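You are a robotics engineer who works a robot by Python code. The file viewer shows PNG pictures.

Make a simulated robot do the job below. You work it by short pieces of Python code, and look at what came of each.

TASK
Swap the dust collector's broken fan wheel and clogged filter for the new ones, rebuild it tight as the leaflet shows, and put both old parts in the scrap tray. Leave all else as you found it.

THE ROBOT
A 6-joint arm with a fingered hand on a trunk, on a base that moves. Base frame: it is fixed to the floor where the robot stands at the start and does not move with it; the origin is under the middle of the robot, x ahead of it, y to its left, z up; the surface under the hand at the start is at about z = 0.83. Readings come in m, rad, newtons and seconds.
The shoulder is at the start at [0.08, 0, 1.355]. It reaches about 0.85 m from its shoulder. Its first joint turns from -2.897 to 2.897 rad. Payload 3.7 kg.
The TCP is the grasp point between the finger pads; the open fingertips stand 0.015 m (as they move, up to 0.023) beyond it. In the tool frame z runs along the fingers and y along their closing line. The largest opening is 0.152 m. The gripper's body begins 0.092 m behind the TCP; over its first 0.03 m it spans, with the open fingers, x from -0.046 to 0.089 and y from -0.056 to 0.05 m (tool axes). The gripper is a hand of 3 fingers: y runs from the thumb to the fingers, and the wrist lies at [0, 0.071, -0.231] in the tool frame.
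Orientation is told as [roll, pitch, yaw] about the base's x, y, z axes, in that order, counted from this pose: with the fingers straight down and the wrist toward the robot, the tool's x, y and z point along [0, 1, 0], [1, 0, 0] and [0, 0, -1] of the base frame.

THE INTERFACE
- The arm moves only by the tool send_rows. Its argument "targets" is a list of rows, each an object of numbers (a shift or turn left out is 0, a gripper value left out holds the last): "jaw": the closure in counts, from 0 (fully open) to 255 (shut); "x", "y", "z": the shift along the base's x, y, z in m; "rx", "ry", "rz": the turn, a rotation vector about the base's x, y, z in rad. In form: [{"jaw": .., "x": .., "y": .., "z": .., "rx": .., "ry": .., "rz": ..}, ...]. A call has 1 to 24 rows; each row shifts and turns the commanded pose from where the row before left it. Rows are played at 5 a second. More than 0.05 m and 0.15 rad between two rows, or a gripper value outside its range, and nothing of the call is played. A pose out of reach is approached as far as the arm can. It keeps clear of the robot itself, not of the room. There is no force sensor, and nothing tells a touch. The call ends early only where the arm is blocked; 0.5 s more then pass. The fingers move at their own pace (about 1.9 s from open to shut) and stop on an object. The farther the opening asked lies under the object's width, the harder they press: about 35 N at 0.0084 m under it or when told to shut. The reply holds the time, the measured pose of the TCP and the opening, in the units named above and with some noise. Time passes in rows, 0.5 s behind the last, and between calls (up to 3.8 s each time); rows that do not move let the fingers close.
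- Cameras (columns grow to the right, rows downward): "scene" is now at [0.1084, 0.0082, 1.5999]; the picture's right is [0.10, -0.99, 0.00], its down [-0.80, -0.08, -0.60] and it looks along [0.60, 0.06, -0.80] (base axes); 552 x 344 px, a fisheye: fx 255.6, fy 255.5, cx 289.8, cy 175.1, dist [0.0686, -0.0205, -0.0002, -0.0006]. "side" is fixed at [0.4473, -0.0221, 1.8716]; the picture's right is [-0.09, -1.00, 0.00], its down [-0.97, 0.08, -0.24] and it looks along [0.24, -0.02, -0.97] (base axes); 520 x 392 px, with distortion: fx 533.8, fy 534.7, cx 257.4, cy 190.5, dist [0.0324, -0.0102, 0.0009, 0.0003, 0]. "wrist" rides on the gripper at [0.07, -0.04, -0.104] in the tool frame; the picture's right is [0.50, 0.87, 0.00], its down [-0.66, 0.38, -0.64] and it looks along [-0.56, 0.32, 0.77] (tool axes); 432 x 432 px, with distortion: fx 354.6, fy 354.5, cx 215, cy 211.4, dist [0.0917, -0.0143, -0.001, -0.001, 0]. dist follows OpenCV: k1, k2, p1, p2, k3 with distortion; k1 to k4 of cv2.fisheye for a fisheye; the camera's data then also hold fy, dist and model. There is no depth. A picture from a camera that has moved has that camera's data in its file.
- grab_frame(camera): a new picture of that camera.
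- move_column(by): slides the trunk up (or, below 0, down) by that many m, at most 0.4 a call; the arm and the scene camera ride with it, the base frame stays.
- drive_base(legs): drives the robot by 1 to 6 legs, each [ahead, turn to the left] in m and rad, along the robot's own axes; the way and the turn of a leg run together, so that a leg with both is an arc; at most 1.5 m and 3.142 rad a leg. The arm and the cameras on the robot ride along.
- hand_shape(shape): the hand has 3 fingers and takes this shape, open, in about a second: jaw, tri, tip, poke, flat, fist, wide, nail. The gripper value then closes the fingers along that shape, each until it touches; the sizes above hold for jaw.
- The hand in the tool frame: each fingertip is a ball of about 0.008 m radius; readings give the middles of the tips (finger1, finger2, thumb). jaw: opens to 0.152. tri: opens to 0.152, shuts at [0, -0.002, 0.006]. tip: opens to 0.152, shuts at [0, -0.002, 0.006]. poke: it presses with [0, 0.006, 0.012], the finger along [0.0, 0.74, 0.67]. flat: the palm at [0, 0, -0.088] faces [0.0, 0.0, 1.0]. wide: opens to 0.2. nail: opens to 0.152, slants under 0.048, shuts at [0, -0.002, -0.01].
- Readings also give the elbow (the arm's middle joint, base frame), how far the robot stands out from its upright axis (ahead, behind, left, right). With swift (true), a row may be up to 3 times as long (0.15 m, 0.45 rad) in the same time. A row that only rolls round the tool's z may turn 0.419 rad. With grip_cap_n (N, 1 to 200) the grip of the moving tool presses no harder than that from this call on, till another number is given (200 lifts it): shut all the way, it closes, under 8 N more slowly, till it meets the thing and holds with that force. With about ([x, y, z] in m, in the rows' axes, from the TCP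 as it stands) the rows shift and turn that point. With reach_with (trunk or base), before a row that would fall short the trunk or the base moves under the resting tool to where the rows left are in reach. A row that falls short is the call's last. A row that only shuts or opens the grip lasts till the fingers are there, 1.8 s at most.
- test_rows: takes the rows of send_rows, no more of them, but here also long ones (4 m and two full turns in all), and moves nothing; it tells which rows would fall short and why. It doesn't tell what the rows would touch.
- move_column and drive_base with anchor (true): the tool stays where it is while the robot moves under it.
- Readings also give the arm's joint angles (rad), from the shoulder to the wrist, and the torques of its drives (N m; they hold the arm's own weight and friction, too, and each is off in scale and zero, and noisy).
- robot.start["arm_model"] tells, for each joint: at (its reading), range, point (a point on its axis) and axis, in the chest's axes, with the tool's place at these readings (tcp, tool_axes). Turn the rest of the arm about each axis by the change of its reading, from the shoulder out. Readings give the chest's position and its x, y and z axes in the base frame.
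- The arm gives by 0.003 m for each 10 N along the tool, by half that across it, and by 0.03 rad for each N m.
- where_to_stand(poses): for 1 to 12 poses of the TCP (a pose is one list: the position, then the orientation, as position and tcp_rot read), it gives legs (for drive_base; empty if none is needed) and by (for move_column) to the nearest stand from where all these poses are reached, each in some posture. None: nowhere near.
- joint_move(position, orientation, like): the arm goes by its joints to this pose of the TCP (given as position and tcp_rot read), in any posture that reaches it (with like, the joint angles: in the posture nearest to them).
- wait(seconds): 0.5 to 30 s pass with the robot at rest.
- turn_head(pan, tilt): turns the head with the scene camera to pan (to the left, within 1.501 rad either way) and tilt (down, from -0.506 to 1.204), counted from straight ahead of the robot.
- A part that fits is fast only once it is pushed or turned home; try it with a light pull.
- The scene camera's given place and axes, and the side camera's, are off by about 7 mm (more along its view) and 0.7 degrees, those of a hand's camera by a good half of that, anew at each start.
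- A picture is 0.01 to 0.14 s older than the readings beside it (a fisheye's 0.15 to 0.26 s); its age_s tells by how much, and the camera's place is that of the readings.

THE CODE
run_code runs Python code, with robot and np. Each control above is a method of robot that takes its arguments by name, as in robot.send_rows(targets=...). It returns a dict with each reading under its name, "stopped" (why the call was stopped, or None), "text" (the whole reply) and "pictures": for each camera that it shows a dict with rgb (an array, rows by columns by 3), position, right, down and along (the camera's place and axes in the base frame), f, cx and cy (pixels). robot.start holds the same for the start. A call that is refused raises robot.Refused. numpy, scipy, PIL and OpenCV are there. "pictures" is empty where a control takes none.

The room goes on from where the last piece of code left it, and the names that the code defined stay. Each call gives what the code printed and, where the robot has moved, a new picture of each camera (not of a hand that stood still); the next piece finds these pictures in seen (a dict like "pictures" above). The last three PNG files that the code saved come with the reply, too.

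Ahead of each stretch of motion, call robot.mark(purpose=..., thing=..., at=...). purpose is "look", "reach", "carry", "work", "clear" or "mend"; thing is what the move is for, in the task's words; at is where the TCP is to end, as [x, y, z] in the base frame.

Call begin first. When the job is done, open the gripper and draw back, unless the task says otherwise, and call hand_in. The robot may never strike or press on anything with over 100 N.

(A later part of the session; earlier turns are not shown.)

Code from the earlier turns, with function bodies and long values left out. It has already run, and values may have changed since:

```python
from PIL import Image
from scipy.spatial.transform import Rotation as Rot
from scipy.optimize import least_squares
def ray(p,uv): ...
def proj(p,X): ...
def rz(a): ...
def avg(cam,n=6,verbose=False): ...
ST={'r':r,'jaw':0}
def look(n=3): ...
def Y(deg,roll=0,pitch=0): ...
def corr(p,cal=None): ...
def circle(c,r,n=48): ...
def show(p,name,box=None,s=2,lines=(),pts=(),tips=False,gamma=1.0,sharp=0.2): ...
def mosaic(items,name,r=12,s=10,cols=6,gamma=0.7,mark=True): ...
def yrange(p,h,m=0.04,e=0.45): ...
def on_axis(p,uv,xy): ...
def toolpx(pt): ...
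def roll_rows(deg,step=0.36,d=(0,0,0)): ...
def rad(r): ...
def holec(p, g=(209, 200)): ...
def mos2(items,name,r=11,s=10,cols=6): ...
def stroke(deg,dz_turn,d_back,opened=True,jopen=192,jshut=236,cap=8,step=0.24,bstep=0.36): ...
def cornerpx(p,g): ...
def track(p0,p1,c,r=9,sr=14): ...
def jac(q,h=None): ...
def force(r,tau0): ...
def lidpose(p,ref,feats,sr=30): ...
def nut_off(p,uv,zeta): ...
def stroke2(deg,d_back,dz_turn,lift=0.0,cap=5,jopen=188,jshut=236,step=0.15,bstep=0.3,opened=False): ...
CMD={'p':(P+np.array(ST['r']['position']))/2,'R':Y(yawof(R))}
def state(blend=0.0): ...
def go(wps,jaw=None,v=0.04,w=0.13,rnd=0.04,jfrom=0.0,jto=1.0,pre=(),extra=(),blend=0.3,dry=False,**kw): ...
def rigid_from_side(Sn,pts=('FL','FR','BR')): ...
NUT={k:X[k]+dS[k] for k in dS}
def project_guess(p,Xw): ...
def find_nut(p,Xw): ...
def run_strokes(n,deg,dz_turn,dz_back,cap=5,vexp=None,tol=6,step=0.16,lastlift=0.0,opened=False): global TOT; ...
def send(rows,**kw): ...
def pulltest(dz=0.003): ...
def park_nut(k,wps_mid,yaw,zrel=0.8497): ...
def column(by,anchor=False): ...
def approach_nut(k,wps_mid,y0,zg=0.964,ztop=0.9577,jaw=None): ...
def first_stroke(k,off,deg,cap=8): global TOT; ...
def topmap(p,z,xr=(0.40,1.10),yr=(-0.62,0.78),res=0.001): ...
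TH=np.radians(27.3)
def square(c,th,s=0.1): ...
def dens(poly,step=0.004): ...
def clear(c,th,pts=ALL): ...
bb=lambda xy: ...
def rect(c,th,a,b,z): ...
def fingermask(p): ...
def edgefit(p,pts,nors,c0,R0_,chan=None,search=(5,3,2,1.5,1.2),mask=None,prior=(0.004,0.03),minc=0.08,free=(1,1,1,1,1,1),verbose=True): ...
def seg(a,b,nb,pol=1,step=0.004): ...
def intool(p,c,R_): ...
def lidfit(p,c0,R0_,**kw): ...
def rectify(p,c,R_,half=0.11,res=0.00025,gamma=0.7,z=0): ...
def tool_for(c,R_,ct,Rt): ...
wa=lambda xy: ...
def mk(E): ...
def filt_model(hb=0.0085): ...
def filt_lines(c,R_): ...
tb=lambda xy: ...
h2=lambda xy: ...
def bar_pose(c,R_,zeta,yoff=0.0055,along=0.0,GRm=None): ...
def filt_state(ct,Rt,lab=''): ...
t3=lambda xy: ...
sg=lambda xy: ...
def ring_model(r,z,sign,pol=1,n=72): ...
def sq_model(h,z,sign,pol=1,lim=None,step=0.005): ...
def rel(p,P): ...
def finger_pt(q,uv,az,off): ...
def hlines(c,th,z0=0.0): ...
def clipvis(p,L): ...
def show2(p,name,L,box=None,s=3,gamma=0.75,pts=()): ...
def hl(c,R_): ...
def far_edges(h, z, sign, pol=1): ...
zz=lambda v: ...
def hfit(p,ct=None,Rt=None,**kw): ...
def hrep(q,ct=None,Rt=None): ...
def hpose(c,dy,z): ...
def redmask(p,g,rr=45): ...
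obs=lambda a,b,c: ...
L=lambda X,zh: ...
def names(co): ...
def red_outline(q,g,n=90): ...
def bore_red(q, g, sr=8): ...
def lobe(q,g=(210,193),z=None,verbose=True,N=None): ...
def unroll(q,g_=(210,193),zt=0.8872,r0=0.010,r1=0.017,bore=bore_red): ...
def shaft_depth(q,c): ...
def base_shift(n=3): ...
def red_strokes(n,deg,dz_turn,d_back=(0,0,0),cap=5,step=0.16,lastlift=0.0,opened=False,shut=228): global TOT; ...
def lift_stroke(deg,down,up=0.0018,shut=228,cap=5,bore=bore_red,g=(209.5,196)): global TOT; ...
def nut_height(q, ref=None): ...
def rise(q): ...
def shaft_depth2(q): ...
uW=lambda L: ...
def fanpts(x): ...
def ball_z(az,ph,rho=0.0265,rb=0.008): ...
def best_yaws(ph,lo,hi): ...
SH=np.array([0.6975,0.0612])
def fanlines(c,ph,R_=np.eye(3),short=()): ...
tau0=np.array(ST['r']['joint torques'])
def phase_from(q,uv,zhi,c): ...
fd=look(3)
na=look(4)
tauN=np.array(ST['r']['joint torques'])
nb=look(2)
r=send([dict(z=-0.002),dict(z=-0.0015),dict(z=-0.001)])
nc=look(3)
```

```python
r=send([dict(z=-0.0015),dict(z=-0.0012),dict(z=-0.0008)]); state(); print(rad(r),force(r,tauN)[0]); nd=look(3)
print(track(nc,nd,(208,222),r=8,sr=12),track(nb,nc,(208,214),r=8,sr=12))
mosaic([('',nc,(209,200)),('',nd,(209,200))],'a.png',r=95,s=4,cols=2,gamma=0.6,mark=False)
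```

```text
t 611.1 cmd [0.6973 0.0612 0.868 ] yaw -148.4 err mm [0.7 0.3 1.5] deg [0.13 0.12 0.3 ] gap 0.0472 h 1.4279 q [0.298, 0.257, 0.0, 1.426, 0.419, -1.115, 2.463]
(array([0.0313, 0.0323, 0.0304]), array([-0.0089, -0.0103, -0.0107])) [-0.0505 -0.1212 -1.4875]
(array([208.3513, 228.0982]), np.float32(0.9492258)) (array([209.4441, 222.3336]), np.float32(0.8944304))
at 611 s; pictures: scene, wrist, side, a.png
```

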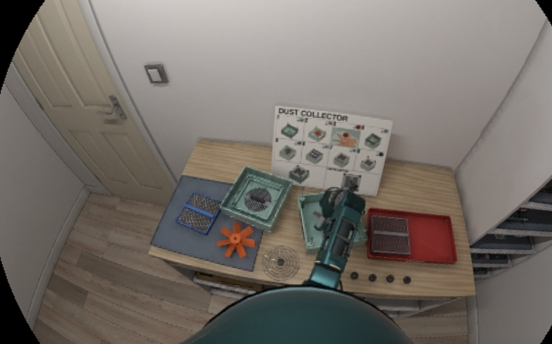

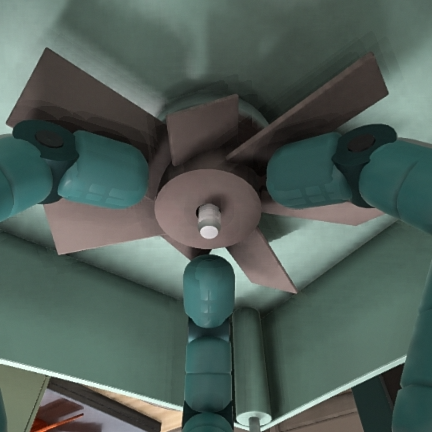

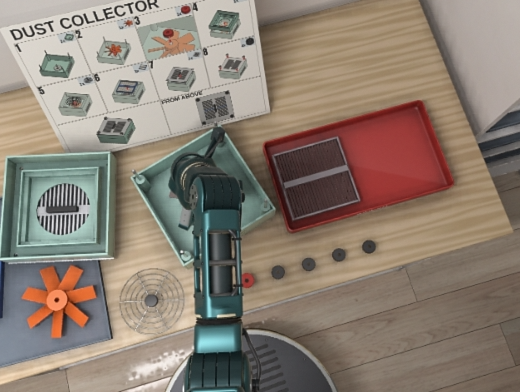

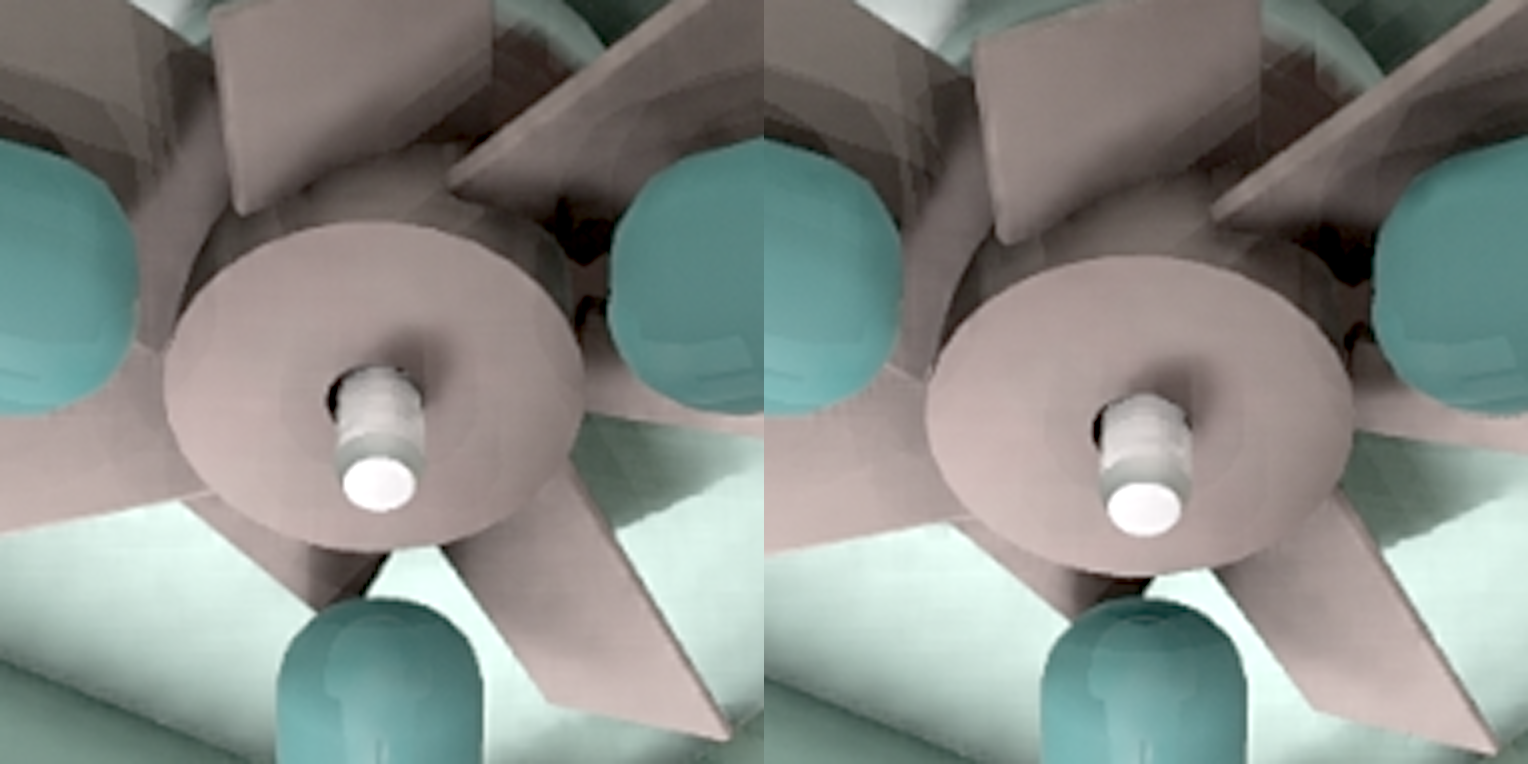

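```python
r=send([dict(jaw=212)],grip_cap_n=5); state(); print(rad(r),force(r,tauN)[0]); ne=look(3)
mosaic([('',nd,(209,200)),('',ne,(209,200))],'a.png',r=95,s=4,cols=2,gamma=0.6,mark=False)
```

```text
t 611.8 cmd [0.6973 0.0612 0.868 ] yaw -148.4 err mm [0.8 0.3 1.5] deg [0.14 0.12 0.3 ] gap 0.0348 h 1.4279 q [0.298, 0.257, 0.0, 1.426, 0.421, -1.115, 2.463]
(array([0.0269, 0.0239, 0.0244]), array([-0.0094, -0.0102, -0.0105])) [-0.4406 -0.8355 -0.9637]
at 612 s; pictures: scene, wrist, side, a.png
```

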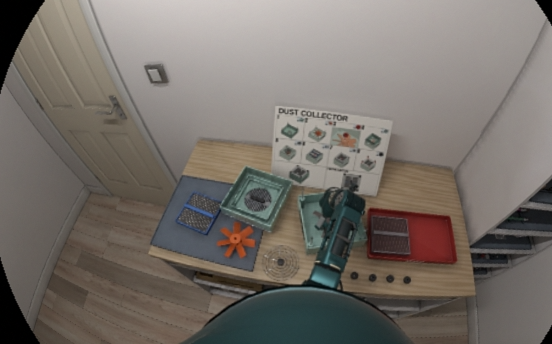

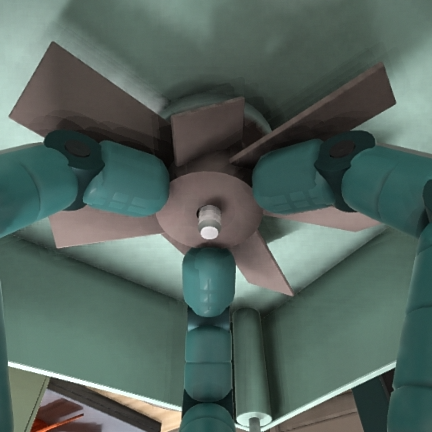

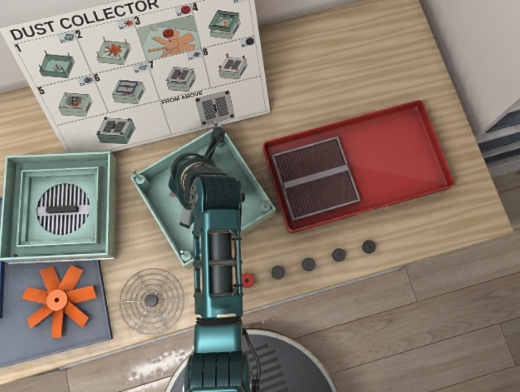

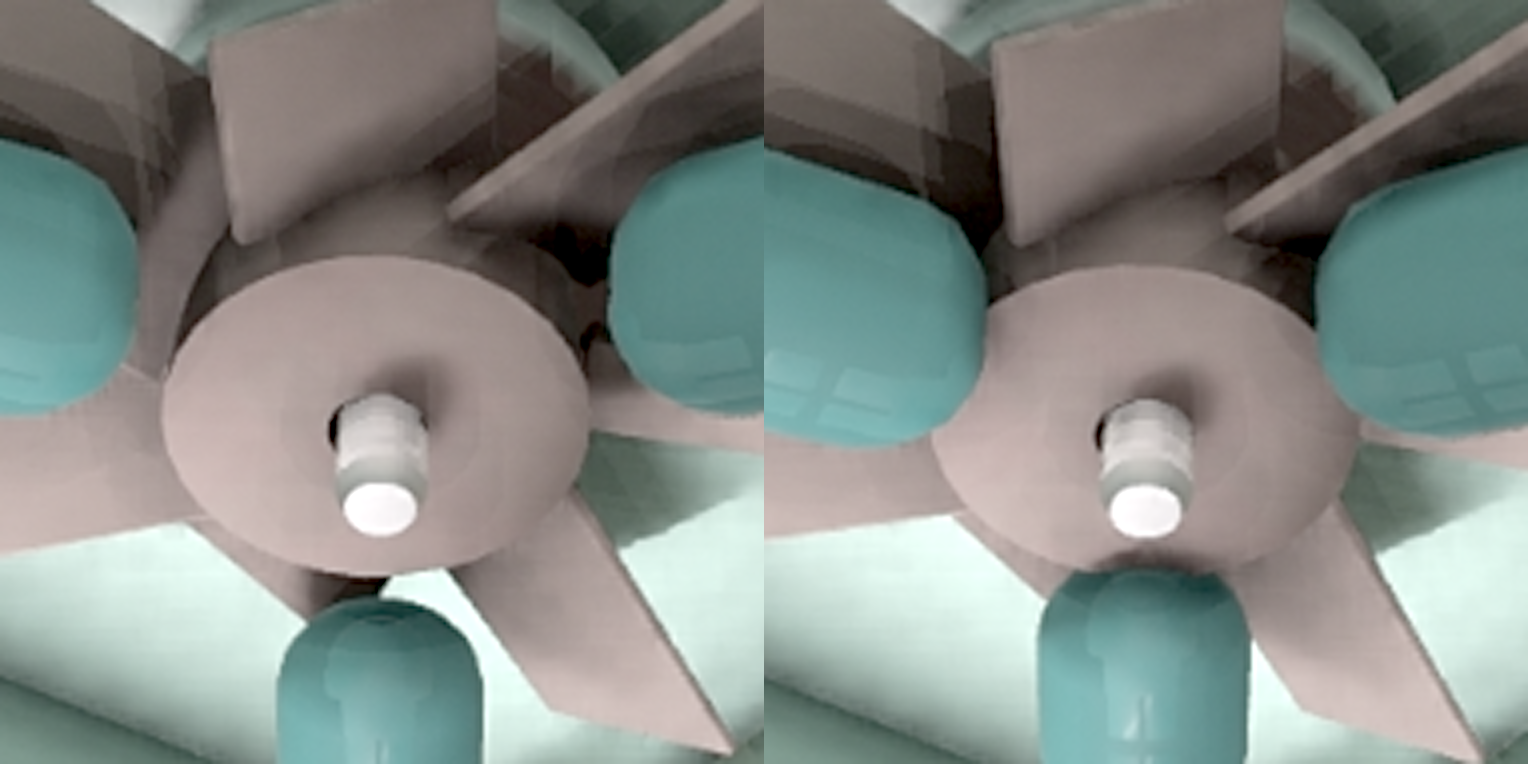

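```python
robot.mark(purpose='carry',thing='broken fan wheel, to the scrap tray',at=[0.752,-0.308,0.856])
r=send([dict(z=0.001),dict(z=0.002),dict(z=0.003),dict(z=0.002)]); state(); print(rad(r),force(r,tauN)[0]); nf=look(3)
mosaic([('',ne,(209,200)),('',nf,(209,200))],'a.png',r=95,s=4,cols=2,gamma=0.6,mark=False)
```

```text
t 613.1 cmd [0.6973 0.0612 0.876 ] yaw -148.4 err mm [-0.2  0.6 -0.1] deg [0.25 0.12 0.23] gap 0.0327 h 1.4279 q [0.3, 0.253, 0.0, 1.456, 0.417, -1.14, 2.473]
(array([0.0253, 0.0231, 0.0238]), array([-0.0088, -0.0112, -0.0111])) [-2.1204 -0.8207  5.1206]
at 613 s; pictures: scene, wrist, side, a.png
```

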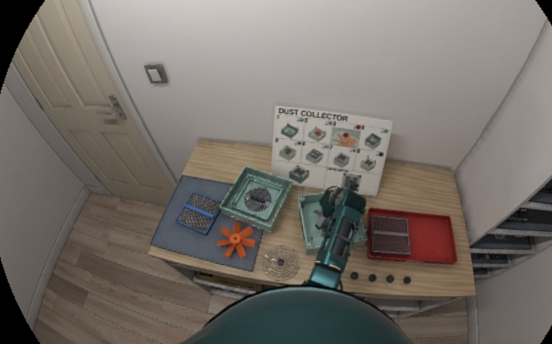

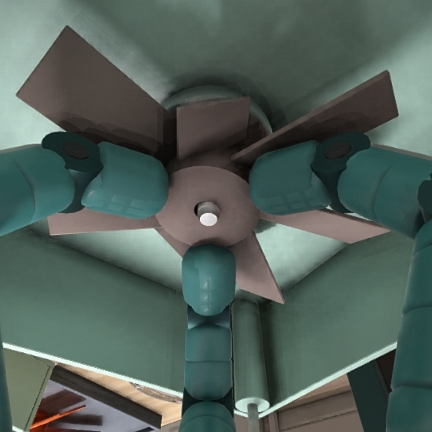

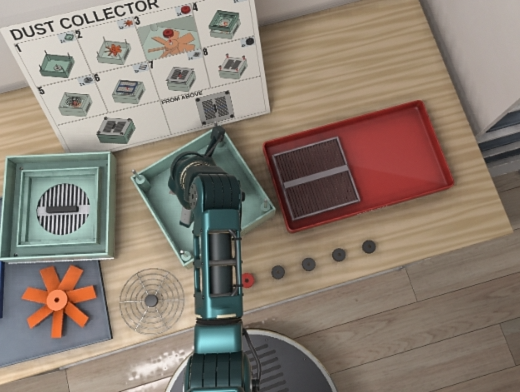

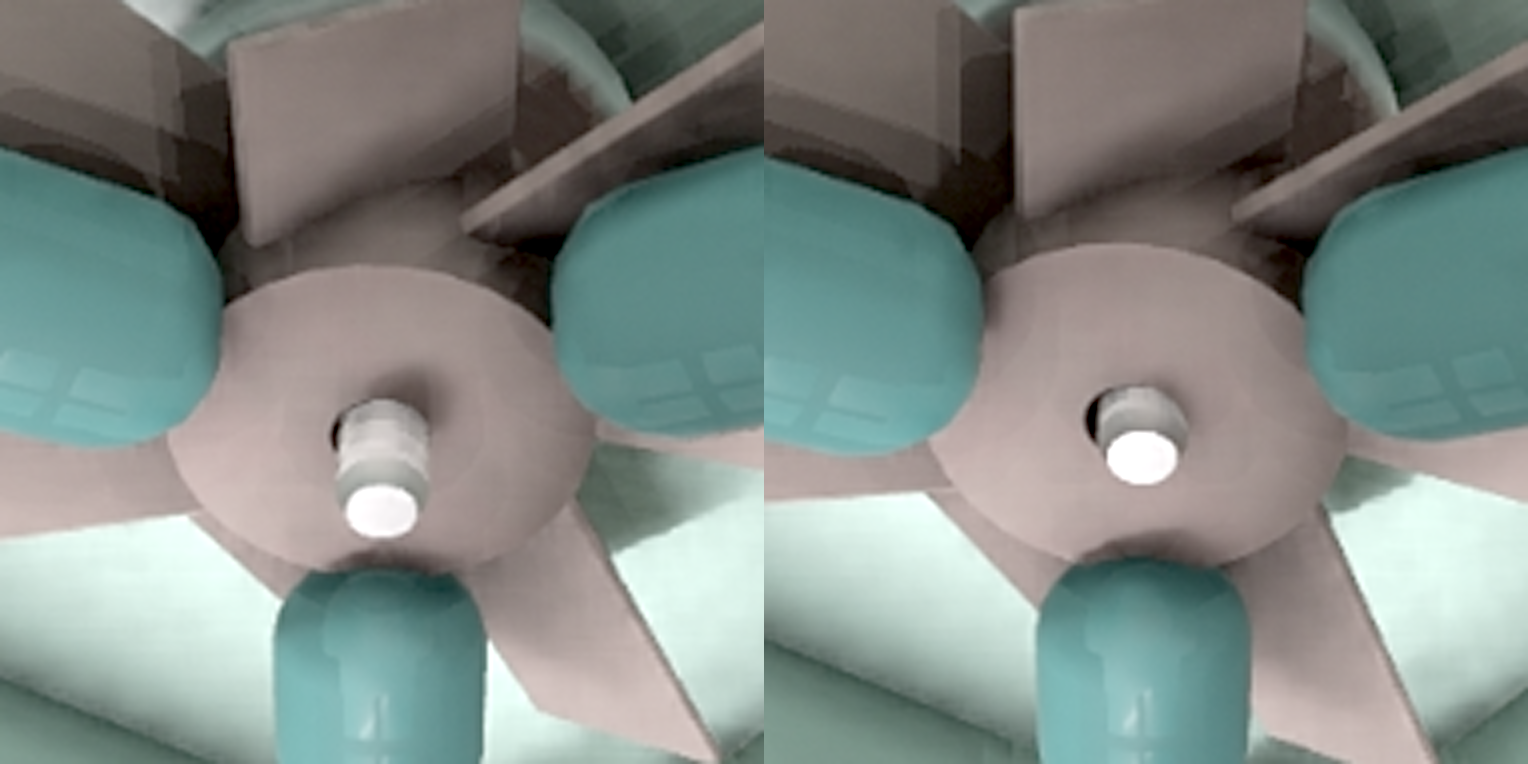

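```python
def fan_edges(short=()):
    E=ring_model(0.019,0,-1,0,60)
    for k in range(7):
        a=np.radians(k*360/7); er=np.array([np.cos(a),np.sin(a),0]); et=np.array([-np.sin(a),np.cos(a),0]); R1=0.0667
        hi0,hi1,lo1,lo0=0.03*er+0.011*et-[0,0,0.005],R1*er+0.011*et-[0,0,0.005],R1*er-0.011*et-[0,0,0.0179],0.04*er-0.011*et-[0,0,0.0179]
        if k not in short: E+=seg(hi0,hi1,et,0,0.003)+seg(hi1,lo1,er,0,0.003)+seg(lo1,lo0,-et,0,0.003)
    return mk(E)
def fan_pnp(q,obs,c0,ph0,hub):
    pc=corr(q)
    def pt(k,w):
        a=np.radians(k*360/7); er=np.array([np.cos(a),np.sin(a),0]); et=np.array([-np.sin(a),np.cos(a),0])
        return 0.0675*er+0.011*et-[0,0,0.005] if w=='h' else 0.0675*er-0.011*et-[0,0,0.0179]
    M=np.array([pt(k,w) for k,w,_ in obs]); U=np.array([u for *_,u in obs],float); hub=np.array(hub,float)
    def f(x):
        R_=Rot.from_rotvec(x[3:]).as_matrix()@rz(np.radians(ph0)); d=ray(pc,hub); o=pc['position']; n=R_[:,2]; P_=o+d*(((x[:3]-o)@n)/(d@n))[:,None]
        return np.r_[(proj(pc,x[:3]+M@R_.T)-U).ravel(),(np.linalg.norm(P_-x[:3],axis=1)-0.0189)*2800]
    s=least_squares(f,np.r_[c0,0,0,0],x_scale=[1e-3]*3+[0.02]*3); R_=Rot.from_rotvec(s.x[3:]).as_matrix()@rz(np.radians(ph0))
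    n=q['R'].T@R_[:,2]; print('c',s.x[:3],'in tool mm',((q['R'].T@(s.x[:3]-q['P']))*1000).round(1),'rpy',Rot.from_matrix(R_).as_euler('xyz',degrees=True).round(1),'res',np.abs(s.fun).max().round(1))
    return s.x[:3],R_
T4=lambda L,ox:[((x-ox)/4+114-0.375,y/4+105-0.375) for x,y in L]
c1,R1_=fan_pnp(nd,[(0,'h',(6,124)),(0,'l',(46,47)),(5,'h',(372,54)),(5,'l',(389,94)),(3,'h',(297,293))],(0.6975,0.061,0.874),30,T4([(163,415),(590,420),(375,255),(375,576),(220,310),(530,310)],0))
c2,R2_=fan_pnp(ne,[(0,'h',(9,116)),(0,'l',(52,41)),(5,'h',(382,63)),(5,'l',(396,104)),(3,'h',(293,296))],(0.6975,0.061,0.874),28,T4([(168,430),(596,430),(380,265),(240,525),(520,530),(260,295),(510,298)],0))
c3,R3_=fan_pnp(nf,[(0,'h',(16,95)),(0,'l',(67,25)),(5,'h',(389,70)),(5,'l',(398,116)),(3,'h',(284,304))],(0.6975,0.061,0.879),25,T4([(930,432),(1347,425),(1130,243),(1000,523),(1280,522),(1010,270),(1260,280)],764))
ng=look(4); print([np.round(track(nf,ng,c,r=8,sr=8)[0]-c,2) for c in [(20,95),(67,28),(389,72),(284,300),(208,218)]])
show2(ng,'a.png',fanlines(c3,0,R3_),s=3,gamma=0.6);
```

```text
c [0.6964 0.0612 0.8734] in tool mm [-1.1  0.2 -4.3] rpy [-1.4 -0.9 25.2] res 0.9
c [0.6964 0.0611 0.8735] in tool mm [-1.   0.5 -4.3] rpy [-3.4 -0.7 23.1] res 2.5
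c [0.6977 0.0639 0.8796] in tool mm [-0.5 -0.8 -3.9] rpy [-2.7  2.8 19.1] res 2.9
[array([-0.,  0.]), array([0.01, 0.  ]), array([-0.01,  0.02]), array([-0.  , -0.01]), array([0.06, 0.01])]
at 613 s; pictures: a.png
```

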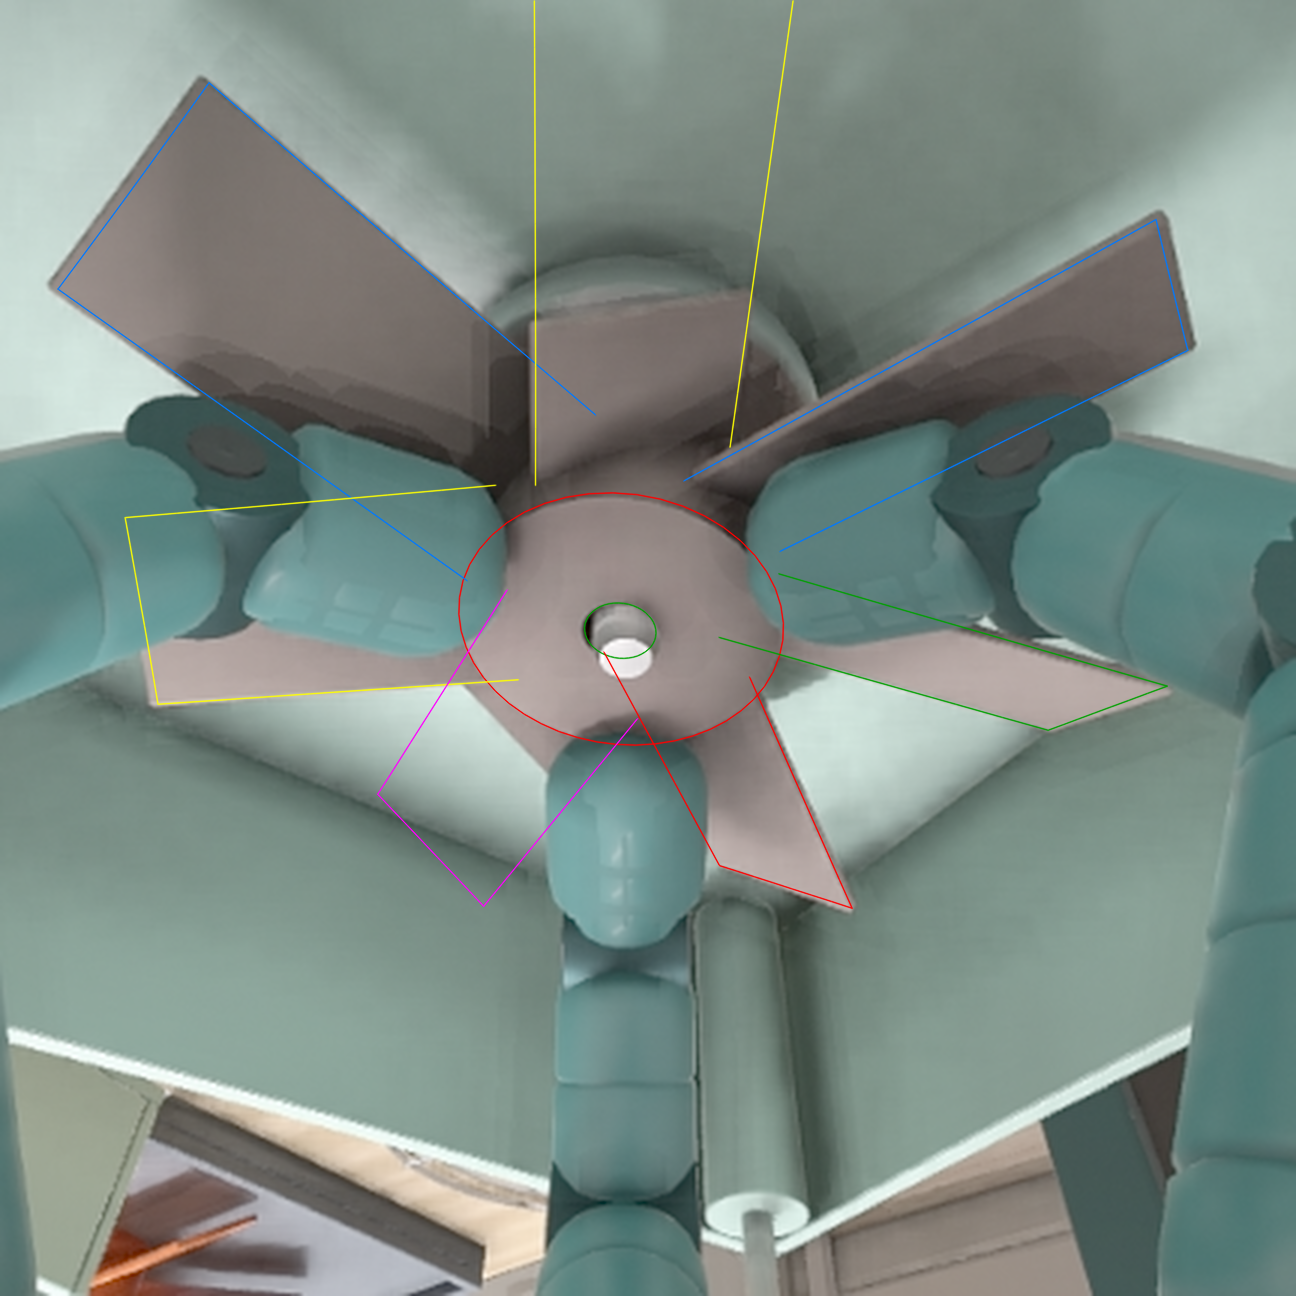

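```python
r=send([dict(z=0.002),dict(z=0.004),dict(z=0.004),dict(z=0.003),dict(z=0.001)]); state(); print(rad(r),force(r,tauN)[0]); nh=look(3)
print([np.round(track(ng,nh,c,r=8,sr=12)[0]-c,2) for c in [(20,95),(67,28),(389,72),(284,300),(203,165)]])
show2(nh,'a.png',[],s=3,gamma=0.6);
```

```text
t 614.5 cmd [0.6973 0.0612 0.89  ] yaw -148.4 err mm [0.3 0.8 1.5] deg [0.22 0.14 0.3 ] gap 0.0325 h 1.4279 q [0.298, 0.257, 0.0, 1.51, 0.407, -1.192, 2.499]
(array([0.0252, 0.0234, 0.0253]), array([-0.0105, -0.0108, -0.0101])) [-1.3261 -2.7455  2.2877]
[array([ 1.99, -4.43]), array([ 2.87, -3.74]), array([ 4.19, 10.21]), array([-3.76,  0.03]), array([-4.19,  2.24])]
at 614 s; pictures: scene, wrist, side, a.png
```

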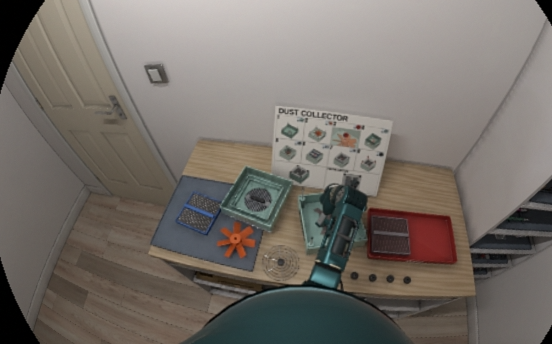

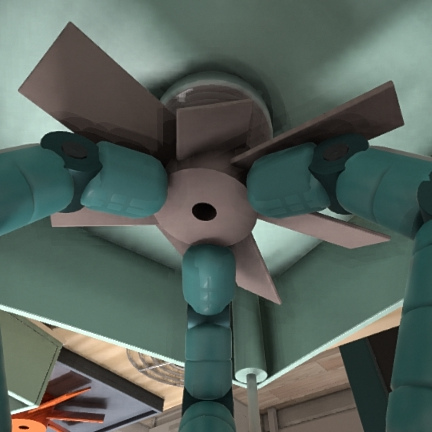

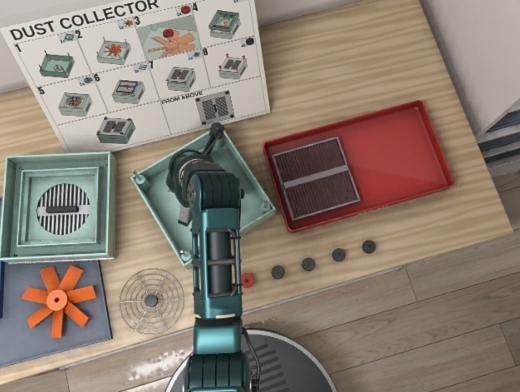

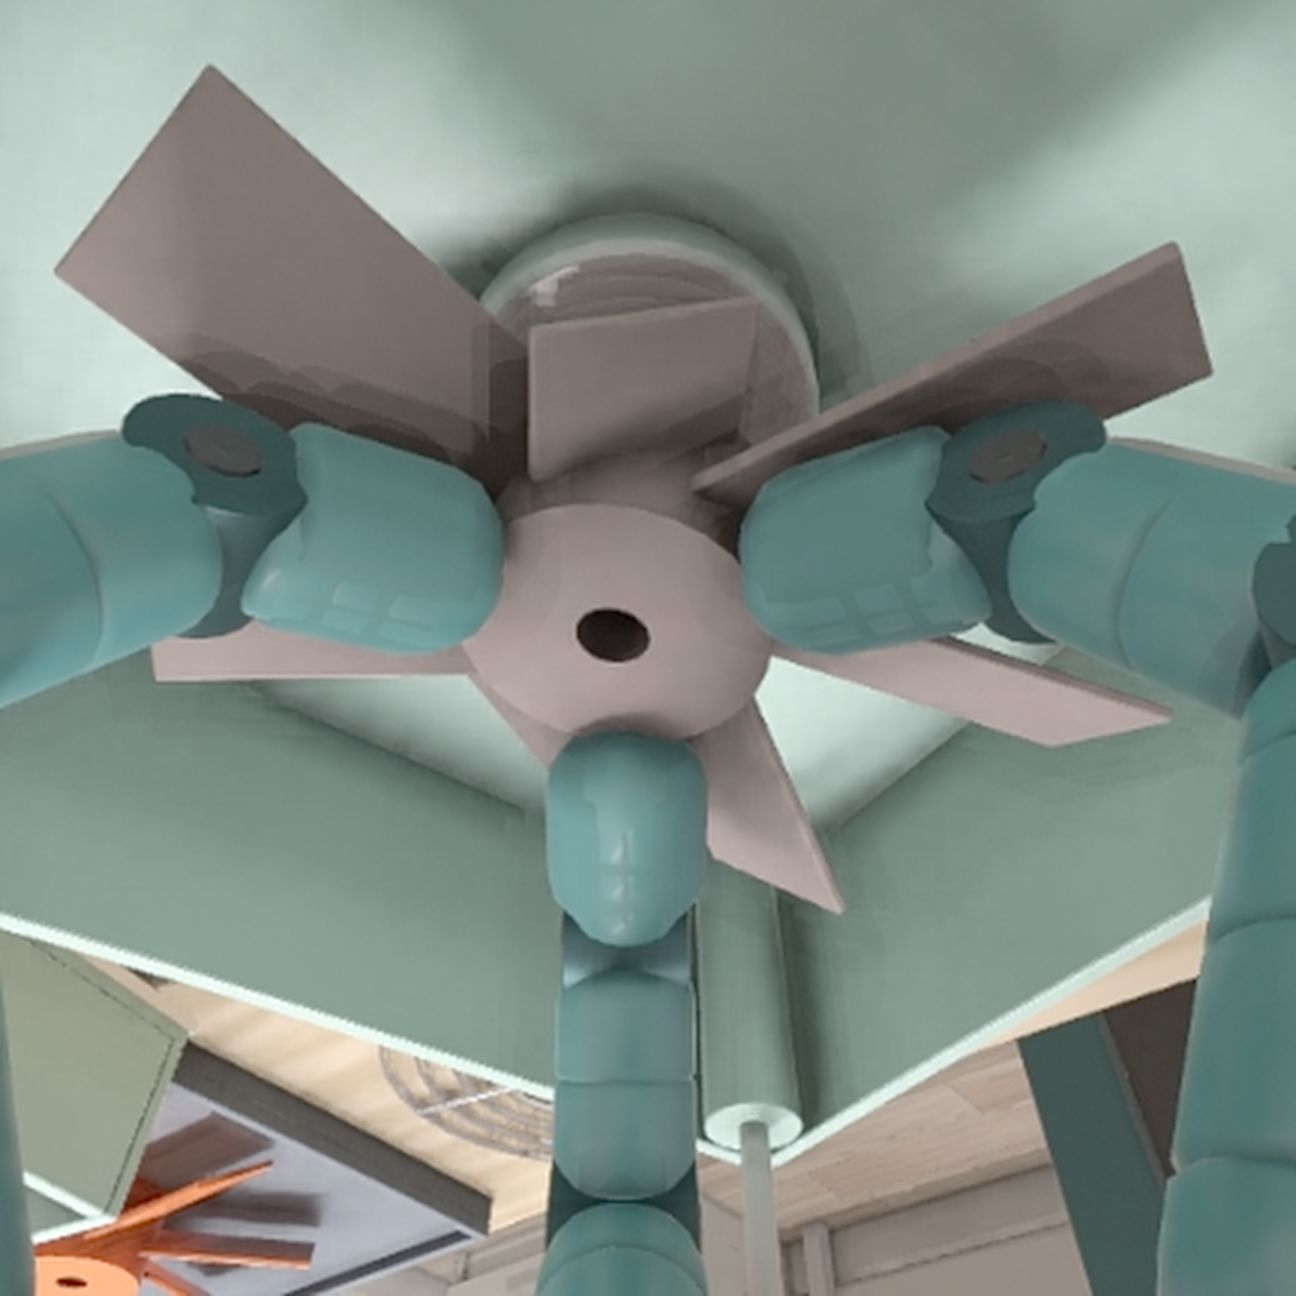

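```python
T3=lambda L:[((x+.5)/3-.5,(y+.5)/3-.5) for x,y in L]
u=T3([(57,270),(211,66),(1175,243),(1212,371),(843,911),(1170,717),(1053,745),(157,680)])
c4,R4_=fan_pnp(nh,[(0,'h',u[0]),(0,'l',u[1]),(5,'h',u[2]),(5,'l',u[3]),(3,'h',u[4]),(4,'h',u[5]),(4,'l',u[6]),(1,'h',u[7])],(0.6975,0.061,0.893),18,T3([(595,503),(520,520),(700,540),(770,650),(470,670),(510,712),(730,715)]))
def tips_in(q,c,R_):
    for nm,t_ in zip(('f1','f2','th'),q['tips']):
        v=R_.T@(q['P']+q['R']@t_-c); print(nm,'radial %.4f'%np.hypot(*v[:2]),'above top %.4f'%v[2],'az from high edge %.1f'%((np.degrees(np.arctan2(v[1],v[0]))-24.5)%(360/7)))
tips_in(ne,c2,R2_); tips_in(nf,c3,R3_); tips_in(nh,c4,R4_)
```

```text
c [0.6979 0.064  0.8959] in tool mm [-1.4 -1.5 -4.3] rpy [-6.2  3.9 18.3] res 3.3
f1 radial 0.0278 above top 0.0036 az from high edge 20.8
f2 radial 0.0224 above top 0.0072 az from high edge 2.6
th radial 0.0250 above top 0.0060 az from high edge 32.5
f1 radial 0.0264 above top 0.0033 az from high edge 21.3
f2 radial 0.0231 above top 0.0073 az from high edge 11.2
th radial 0.0225 above top 0.0086 az from high edge 39.7
f1 radial 0.0278 above top 0.0027 az from high edge 22.4
f2 radial 0.0229 above top 0.0068 az from high edge 15.4
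th radial 0.0232 above top 0.0078 az from high edge 36.3
at 614 s; pictures: none, as the robot has not moved
```

```python
r=send([dict(z=0.002,y=0.0003),dict(z=0.004,y=0.0003),dict(z=0.005),dict(z=0.005),dict(z=0.003),dict(z=0.001)]); state(); print(rad(r),force(r,tauN)[0]); ni=look(3)
print([np.round(track(nh,ni,c,r=8,sr=12)[0]-c,2) for c in [(20,90),(70,24),(391,82),(281,302),(204,211)]])
show2(ni,'a.png',[],s=3,gamma=0.6);
```

```text
t 616.1 cmd [0.6973 0.0618 0.91  ] yaw -148.4 err mm [0.1 0.5 0.2] deg [0.13 0.13 0.23] gap 0.0326 h 1.4279 q [0.297, 0.262, 0.0, 1.578, 0.393, -1.258, 2.531]
(array([0.0252, 0.0234, 0.0253]), array([-0.0105, -0.0108, -0.0101])) [-0.305   0.2597 -0.0469]
[array([ 2.07, -1.12]), array([ 1.91, -0.25]), array([0.96, 1.85]), array([0.15, 0.95]), array([-0.64, -0.04])]
at 616 s; pictures: scene, wrist, side, a.png
```

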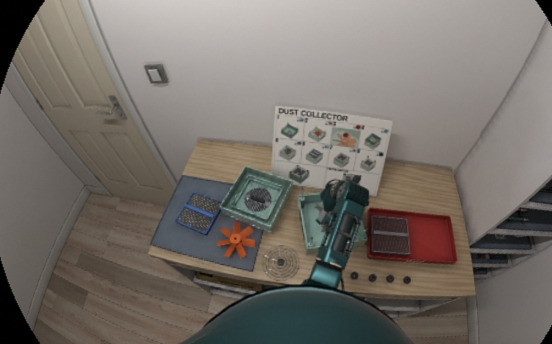

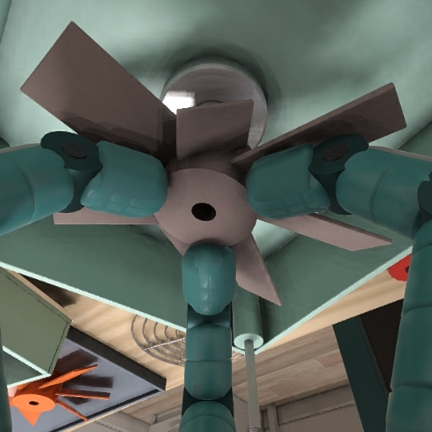

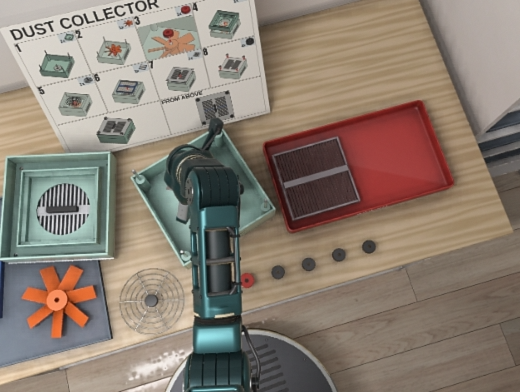

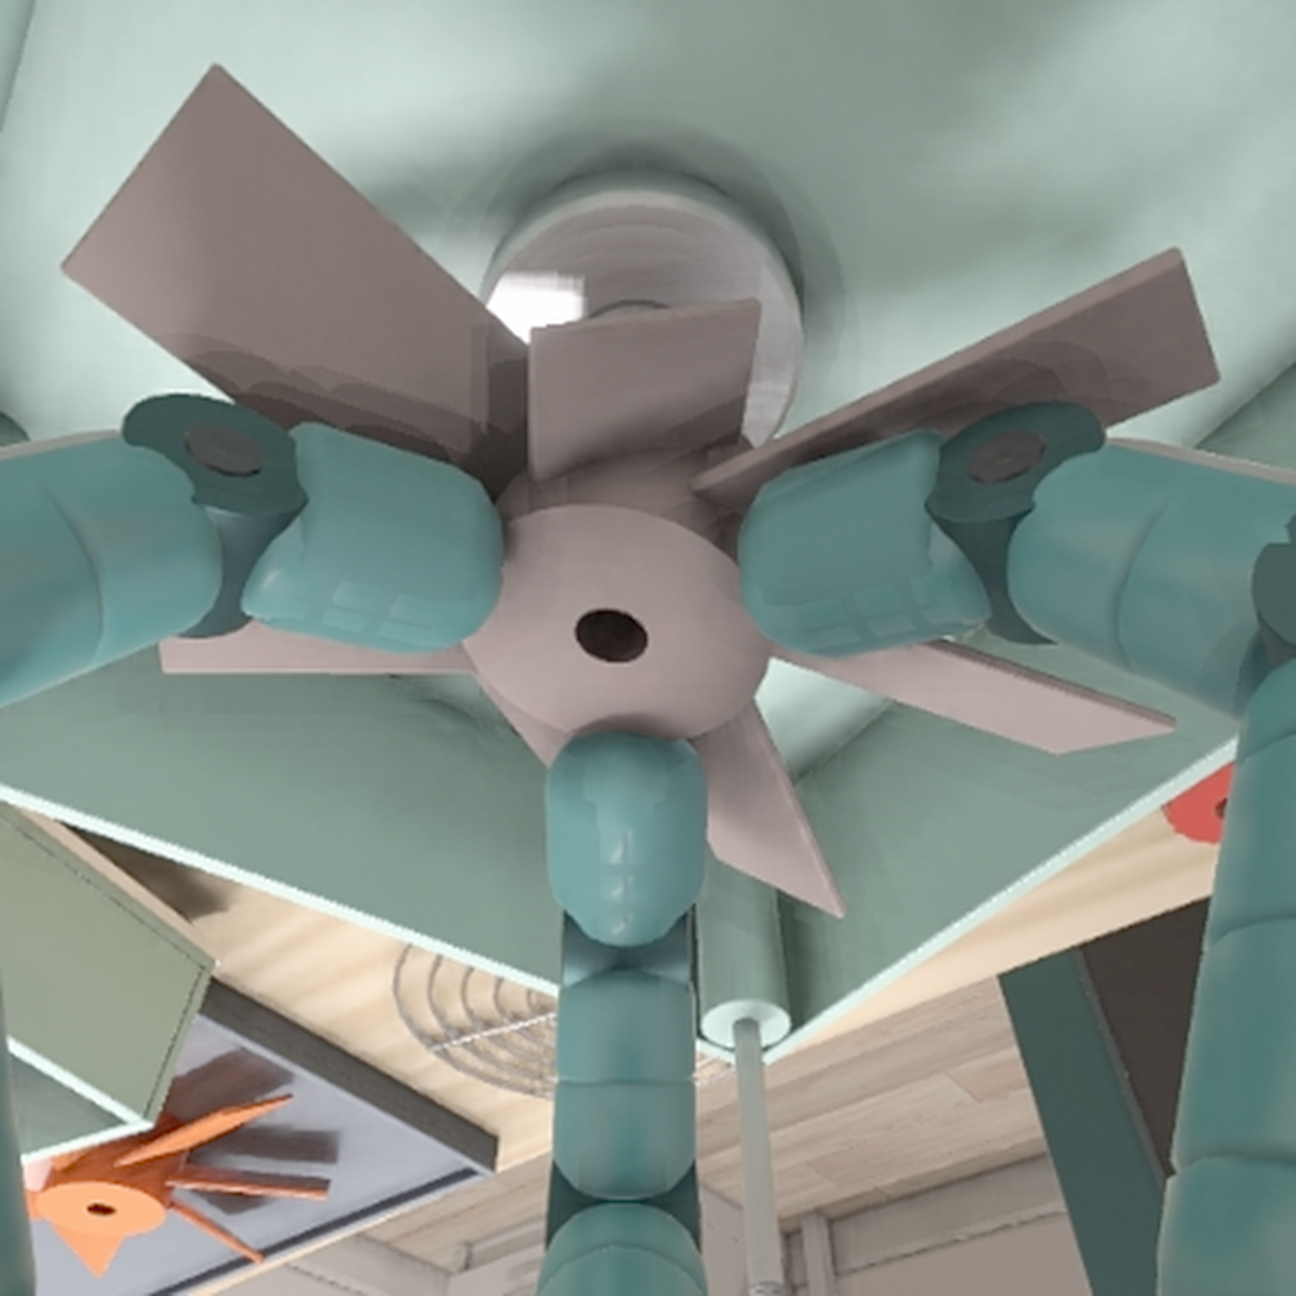

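```python
DROP=(0.752,-0.308); dR=np.array([np.cos(TH-np.pi/2),np.sin(TH-np.pi/2)])
m=SH+0.125*dR
wp=[((SH[0],SH[1],0.945),Y(-149)),((*(SH+0.02*dR),0.958),Y(-153)),((*m,0.958),Y(-166)),((*DROP,0.958),Y(-193))]
poses=go(wp,v=0.02,w=0.08,rnd=0.014,dry=True)
print(min(min(np.linalg.norm(a[:2]-np.array(NUT[k][:2])) for k in NUT) for a,b in poses), yrange((*DROP,0.958),1.4279),yrange((*DROP,0.855),1.33))
go(wp,v=0.02,w=0.08,rnd=0.014,blend=0); nj=look(3)
print([np.round(track(ni,nj,c,r=8,sr=12)[0]-c,2) for c in [(22,89),(72,24),(392,84),(281,302),(204,211)]],rad(ST['r']))
S10=avg('side',10); show2(S10,'side.png',[circle((*DROP,0.84),0.068)],box=(120,90,470,300),s=4);
```

```text
24 ########################
0.08517624503975083 (-208, -178, 30) (-208, -181, 27)
t 621.4 cmd [ 0.752 -0.308  0.958] yaw -193.0 err mm [0.1 1.  0.3] deg [-0.04  0.12  0.33] gap 0.0323 h 1.4279 q [0.913, 0.869, 0.0, 0.67, 0.347, -0.92, 2.578]
[array([-1.9 ,  5.76]), array([-3.8 ,  3.22]), array([ 0.88, -6.8 ]), array([ 5.43, -4.48]), array([ 2.33, -0.79])] (array([0.025 , 0.0229, 0.024 ]), array([-0.0097, -0.011 , -0.0104]))
at 621 s; pictures: scene, wrist, side, side.png
```

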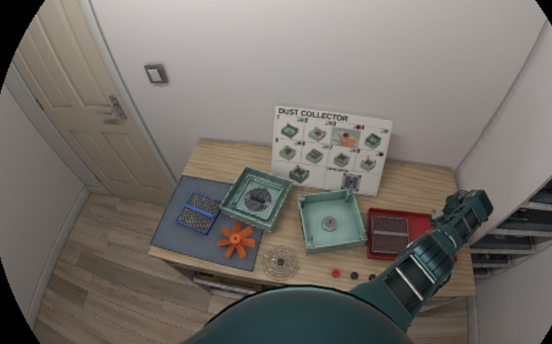

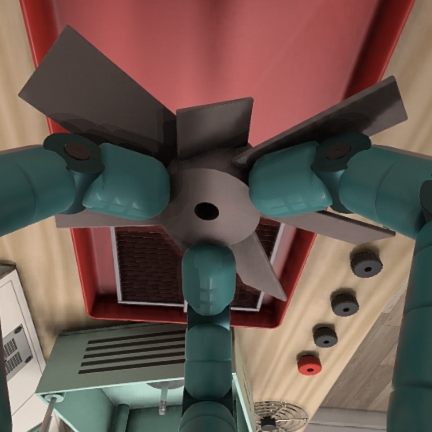

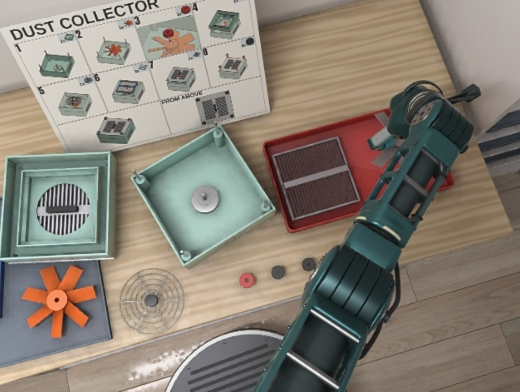

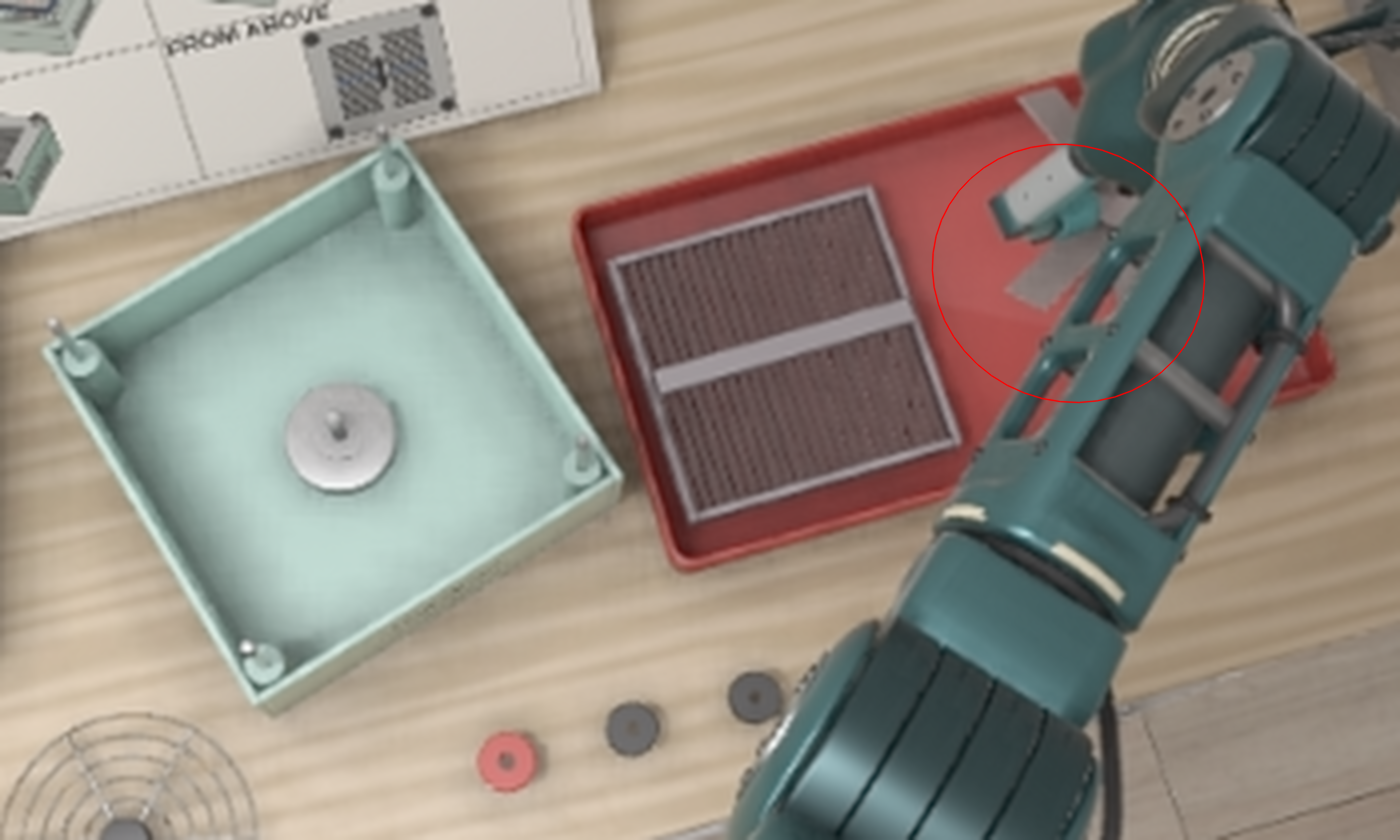

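```python
column(-0.095); tauN=np.array(ST['r']['joint torques']); nk=look(2)
dz=0.8552-CMD['p'][2]
r=send([dict(z=dz*0.45),dict(z=dz*0.35),dict(z=dz*0.2)]); state(); print(force(r,tauN)[0],rad(r)); nl=look(3)
print([np.round(track(nk,nl,c,r=8,sr=12)[0]-c,2) for c in [(20,94),(68,27),(393,78),(286,298),(206,210)]])
Image.fromarray(np.hstack([show2(q,None,[],s=2,gamma=0.7) for q in (nk,nl)])).save('a.png')
```

```text
t 623.1 cmd [ 0.752 -0.308  0.863] yaw -193.0 err mm [0.7 0.3 0.7] deg [-0.09  0.12  0.32] gap 0.0323 h 1.3325 q [0.913, 0.871, 0.0, 0.663, 0.349, -0.916, 2.576]
t 624.2 cmd [ 0.7524 -0.3079  0.8552] yaw -192.8 err mm [-0.   0.3  1.3] deg [-0.04 -0.02  0.17] gap 0.0323 h 1.3325 q [0.913, 0.878, 0.0, 0.62, 0.36, -0.881, 2.56]
[-0.412   0.2766  0.3872] (array([0.0255, 0.0229, 0.024 ]), array([-0.0107, -0.011 , -0.0104]))
[array([ 1.55, -2.43]), array([ 0.76, -0.6 ]), array([0.93, 1.23]), array([0.23, 0.69]), array([-0.5 ,  0.16])]
at 624 s; pictures: scene, wrist, side, a.png
```

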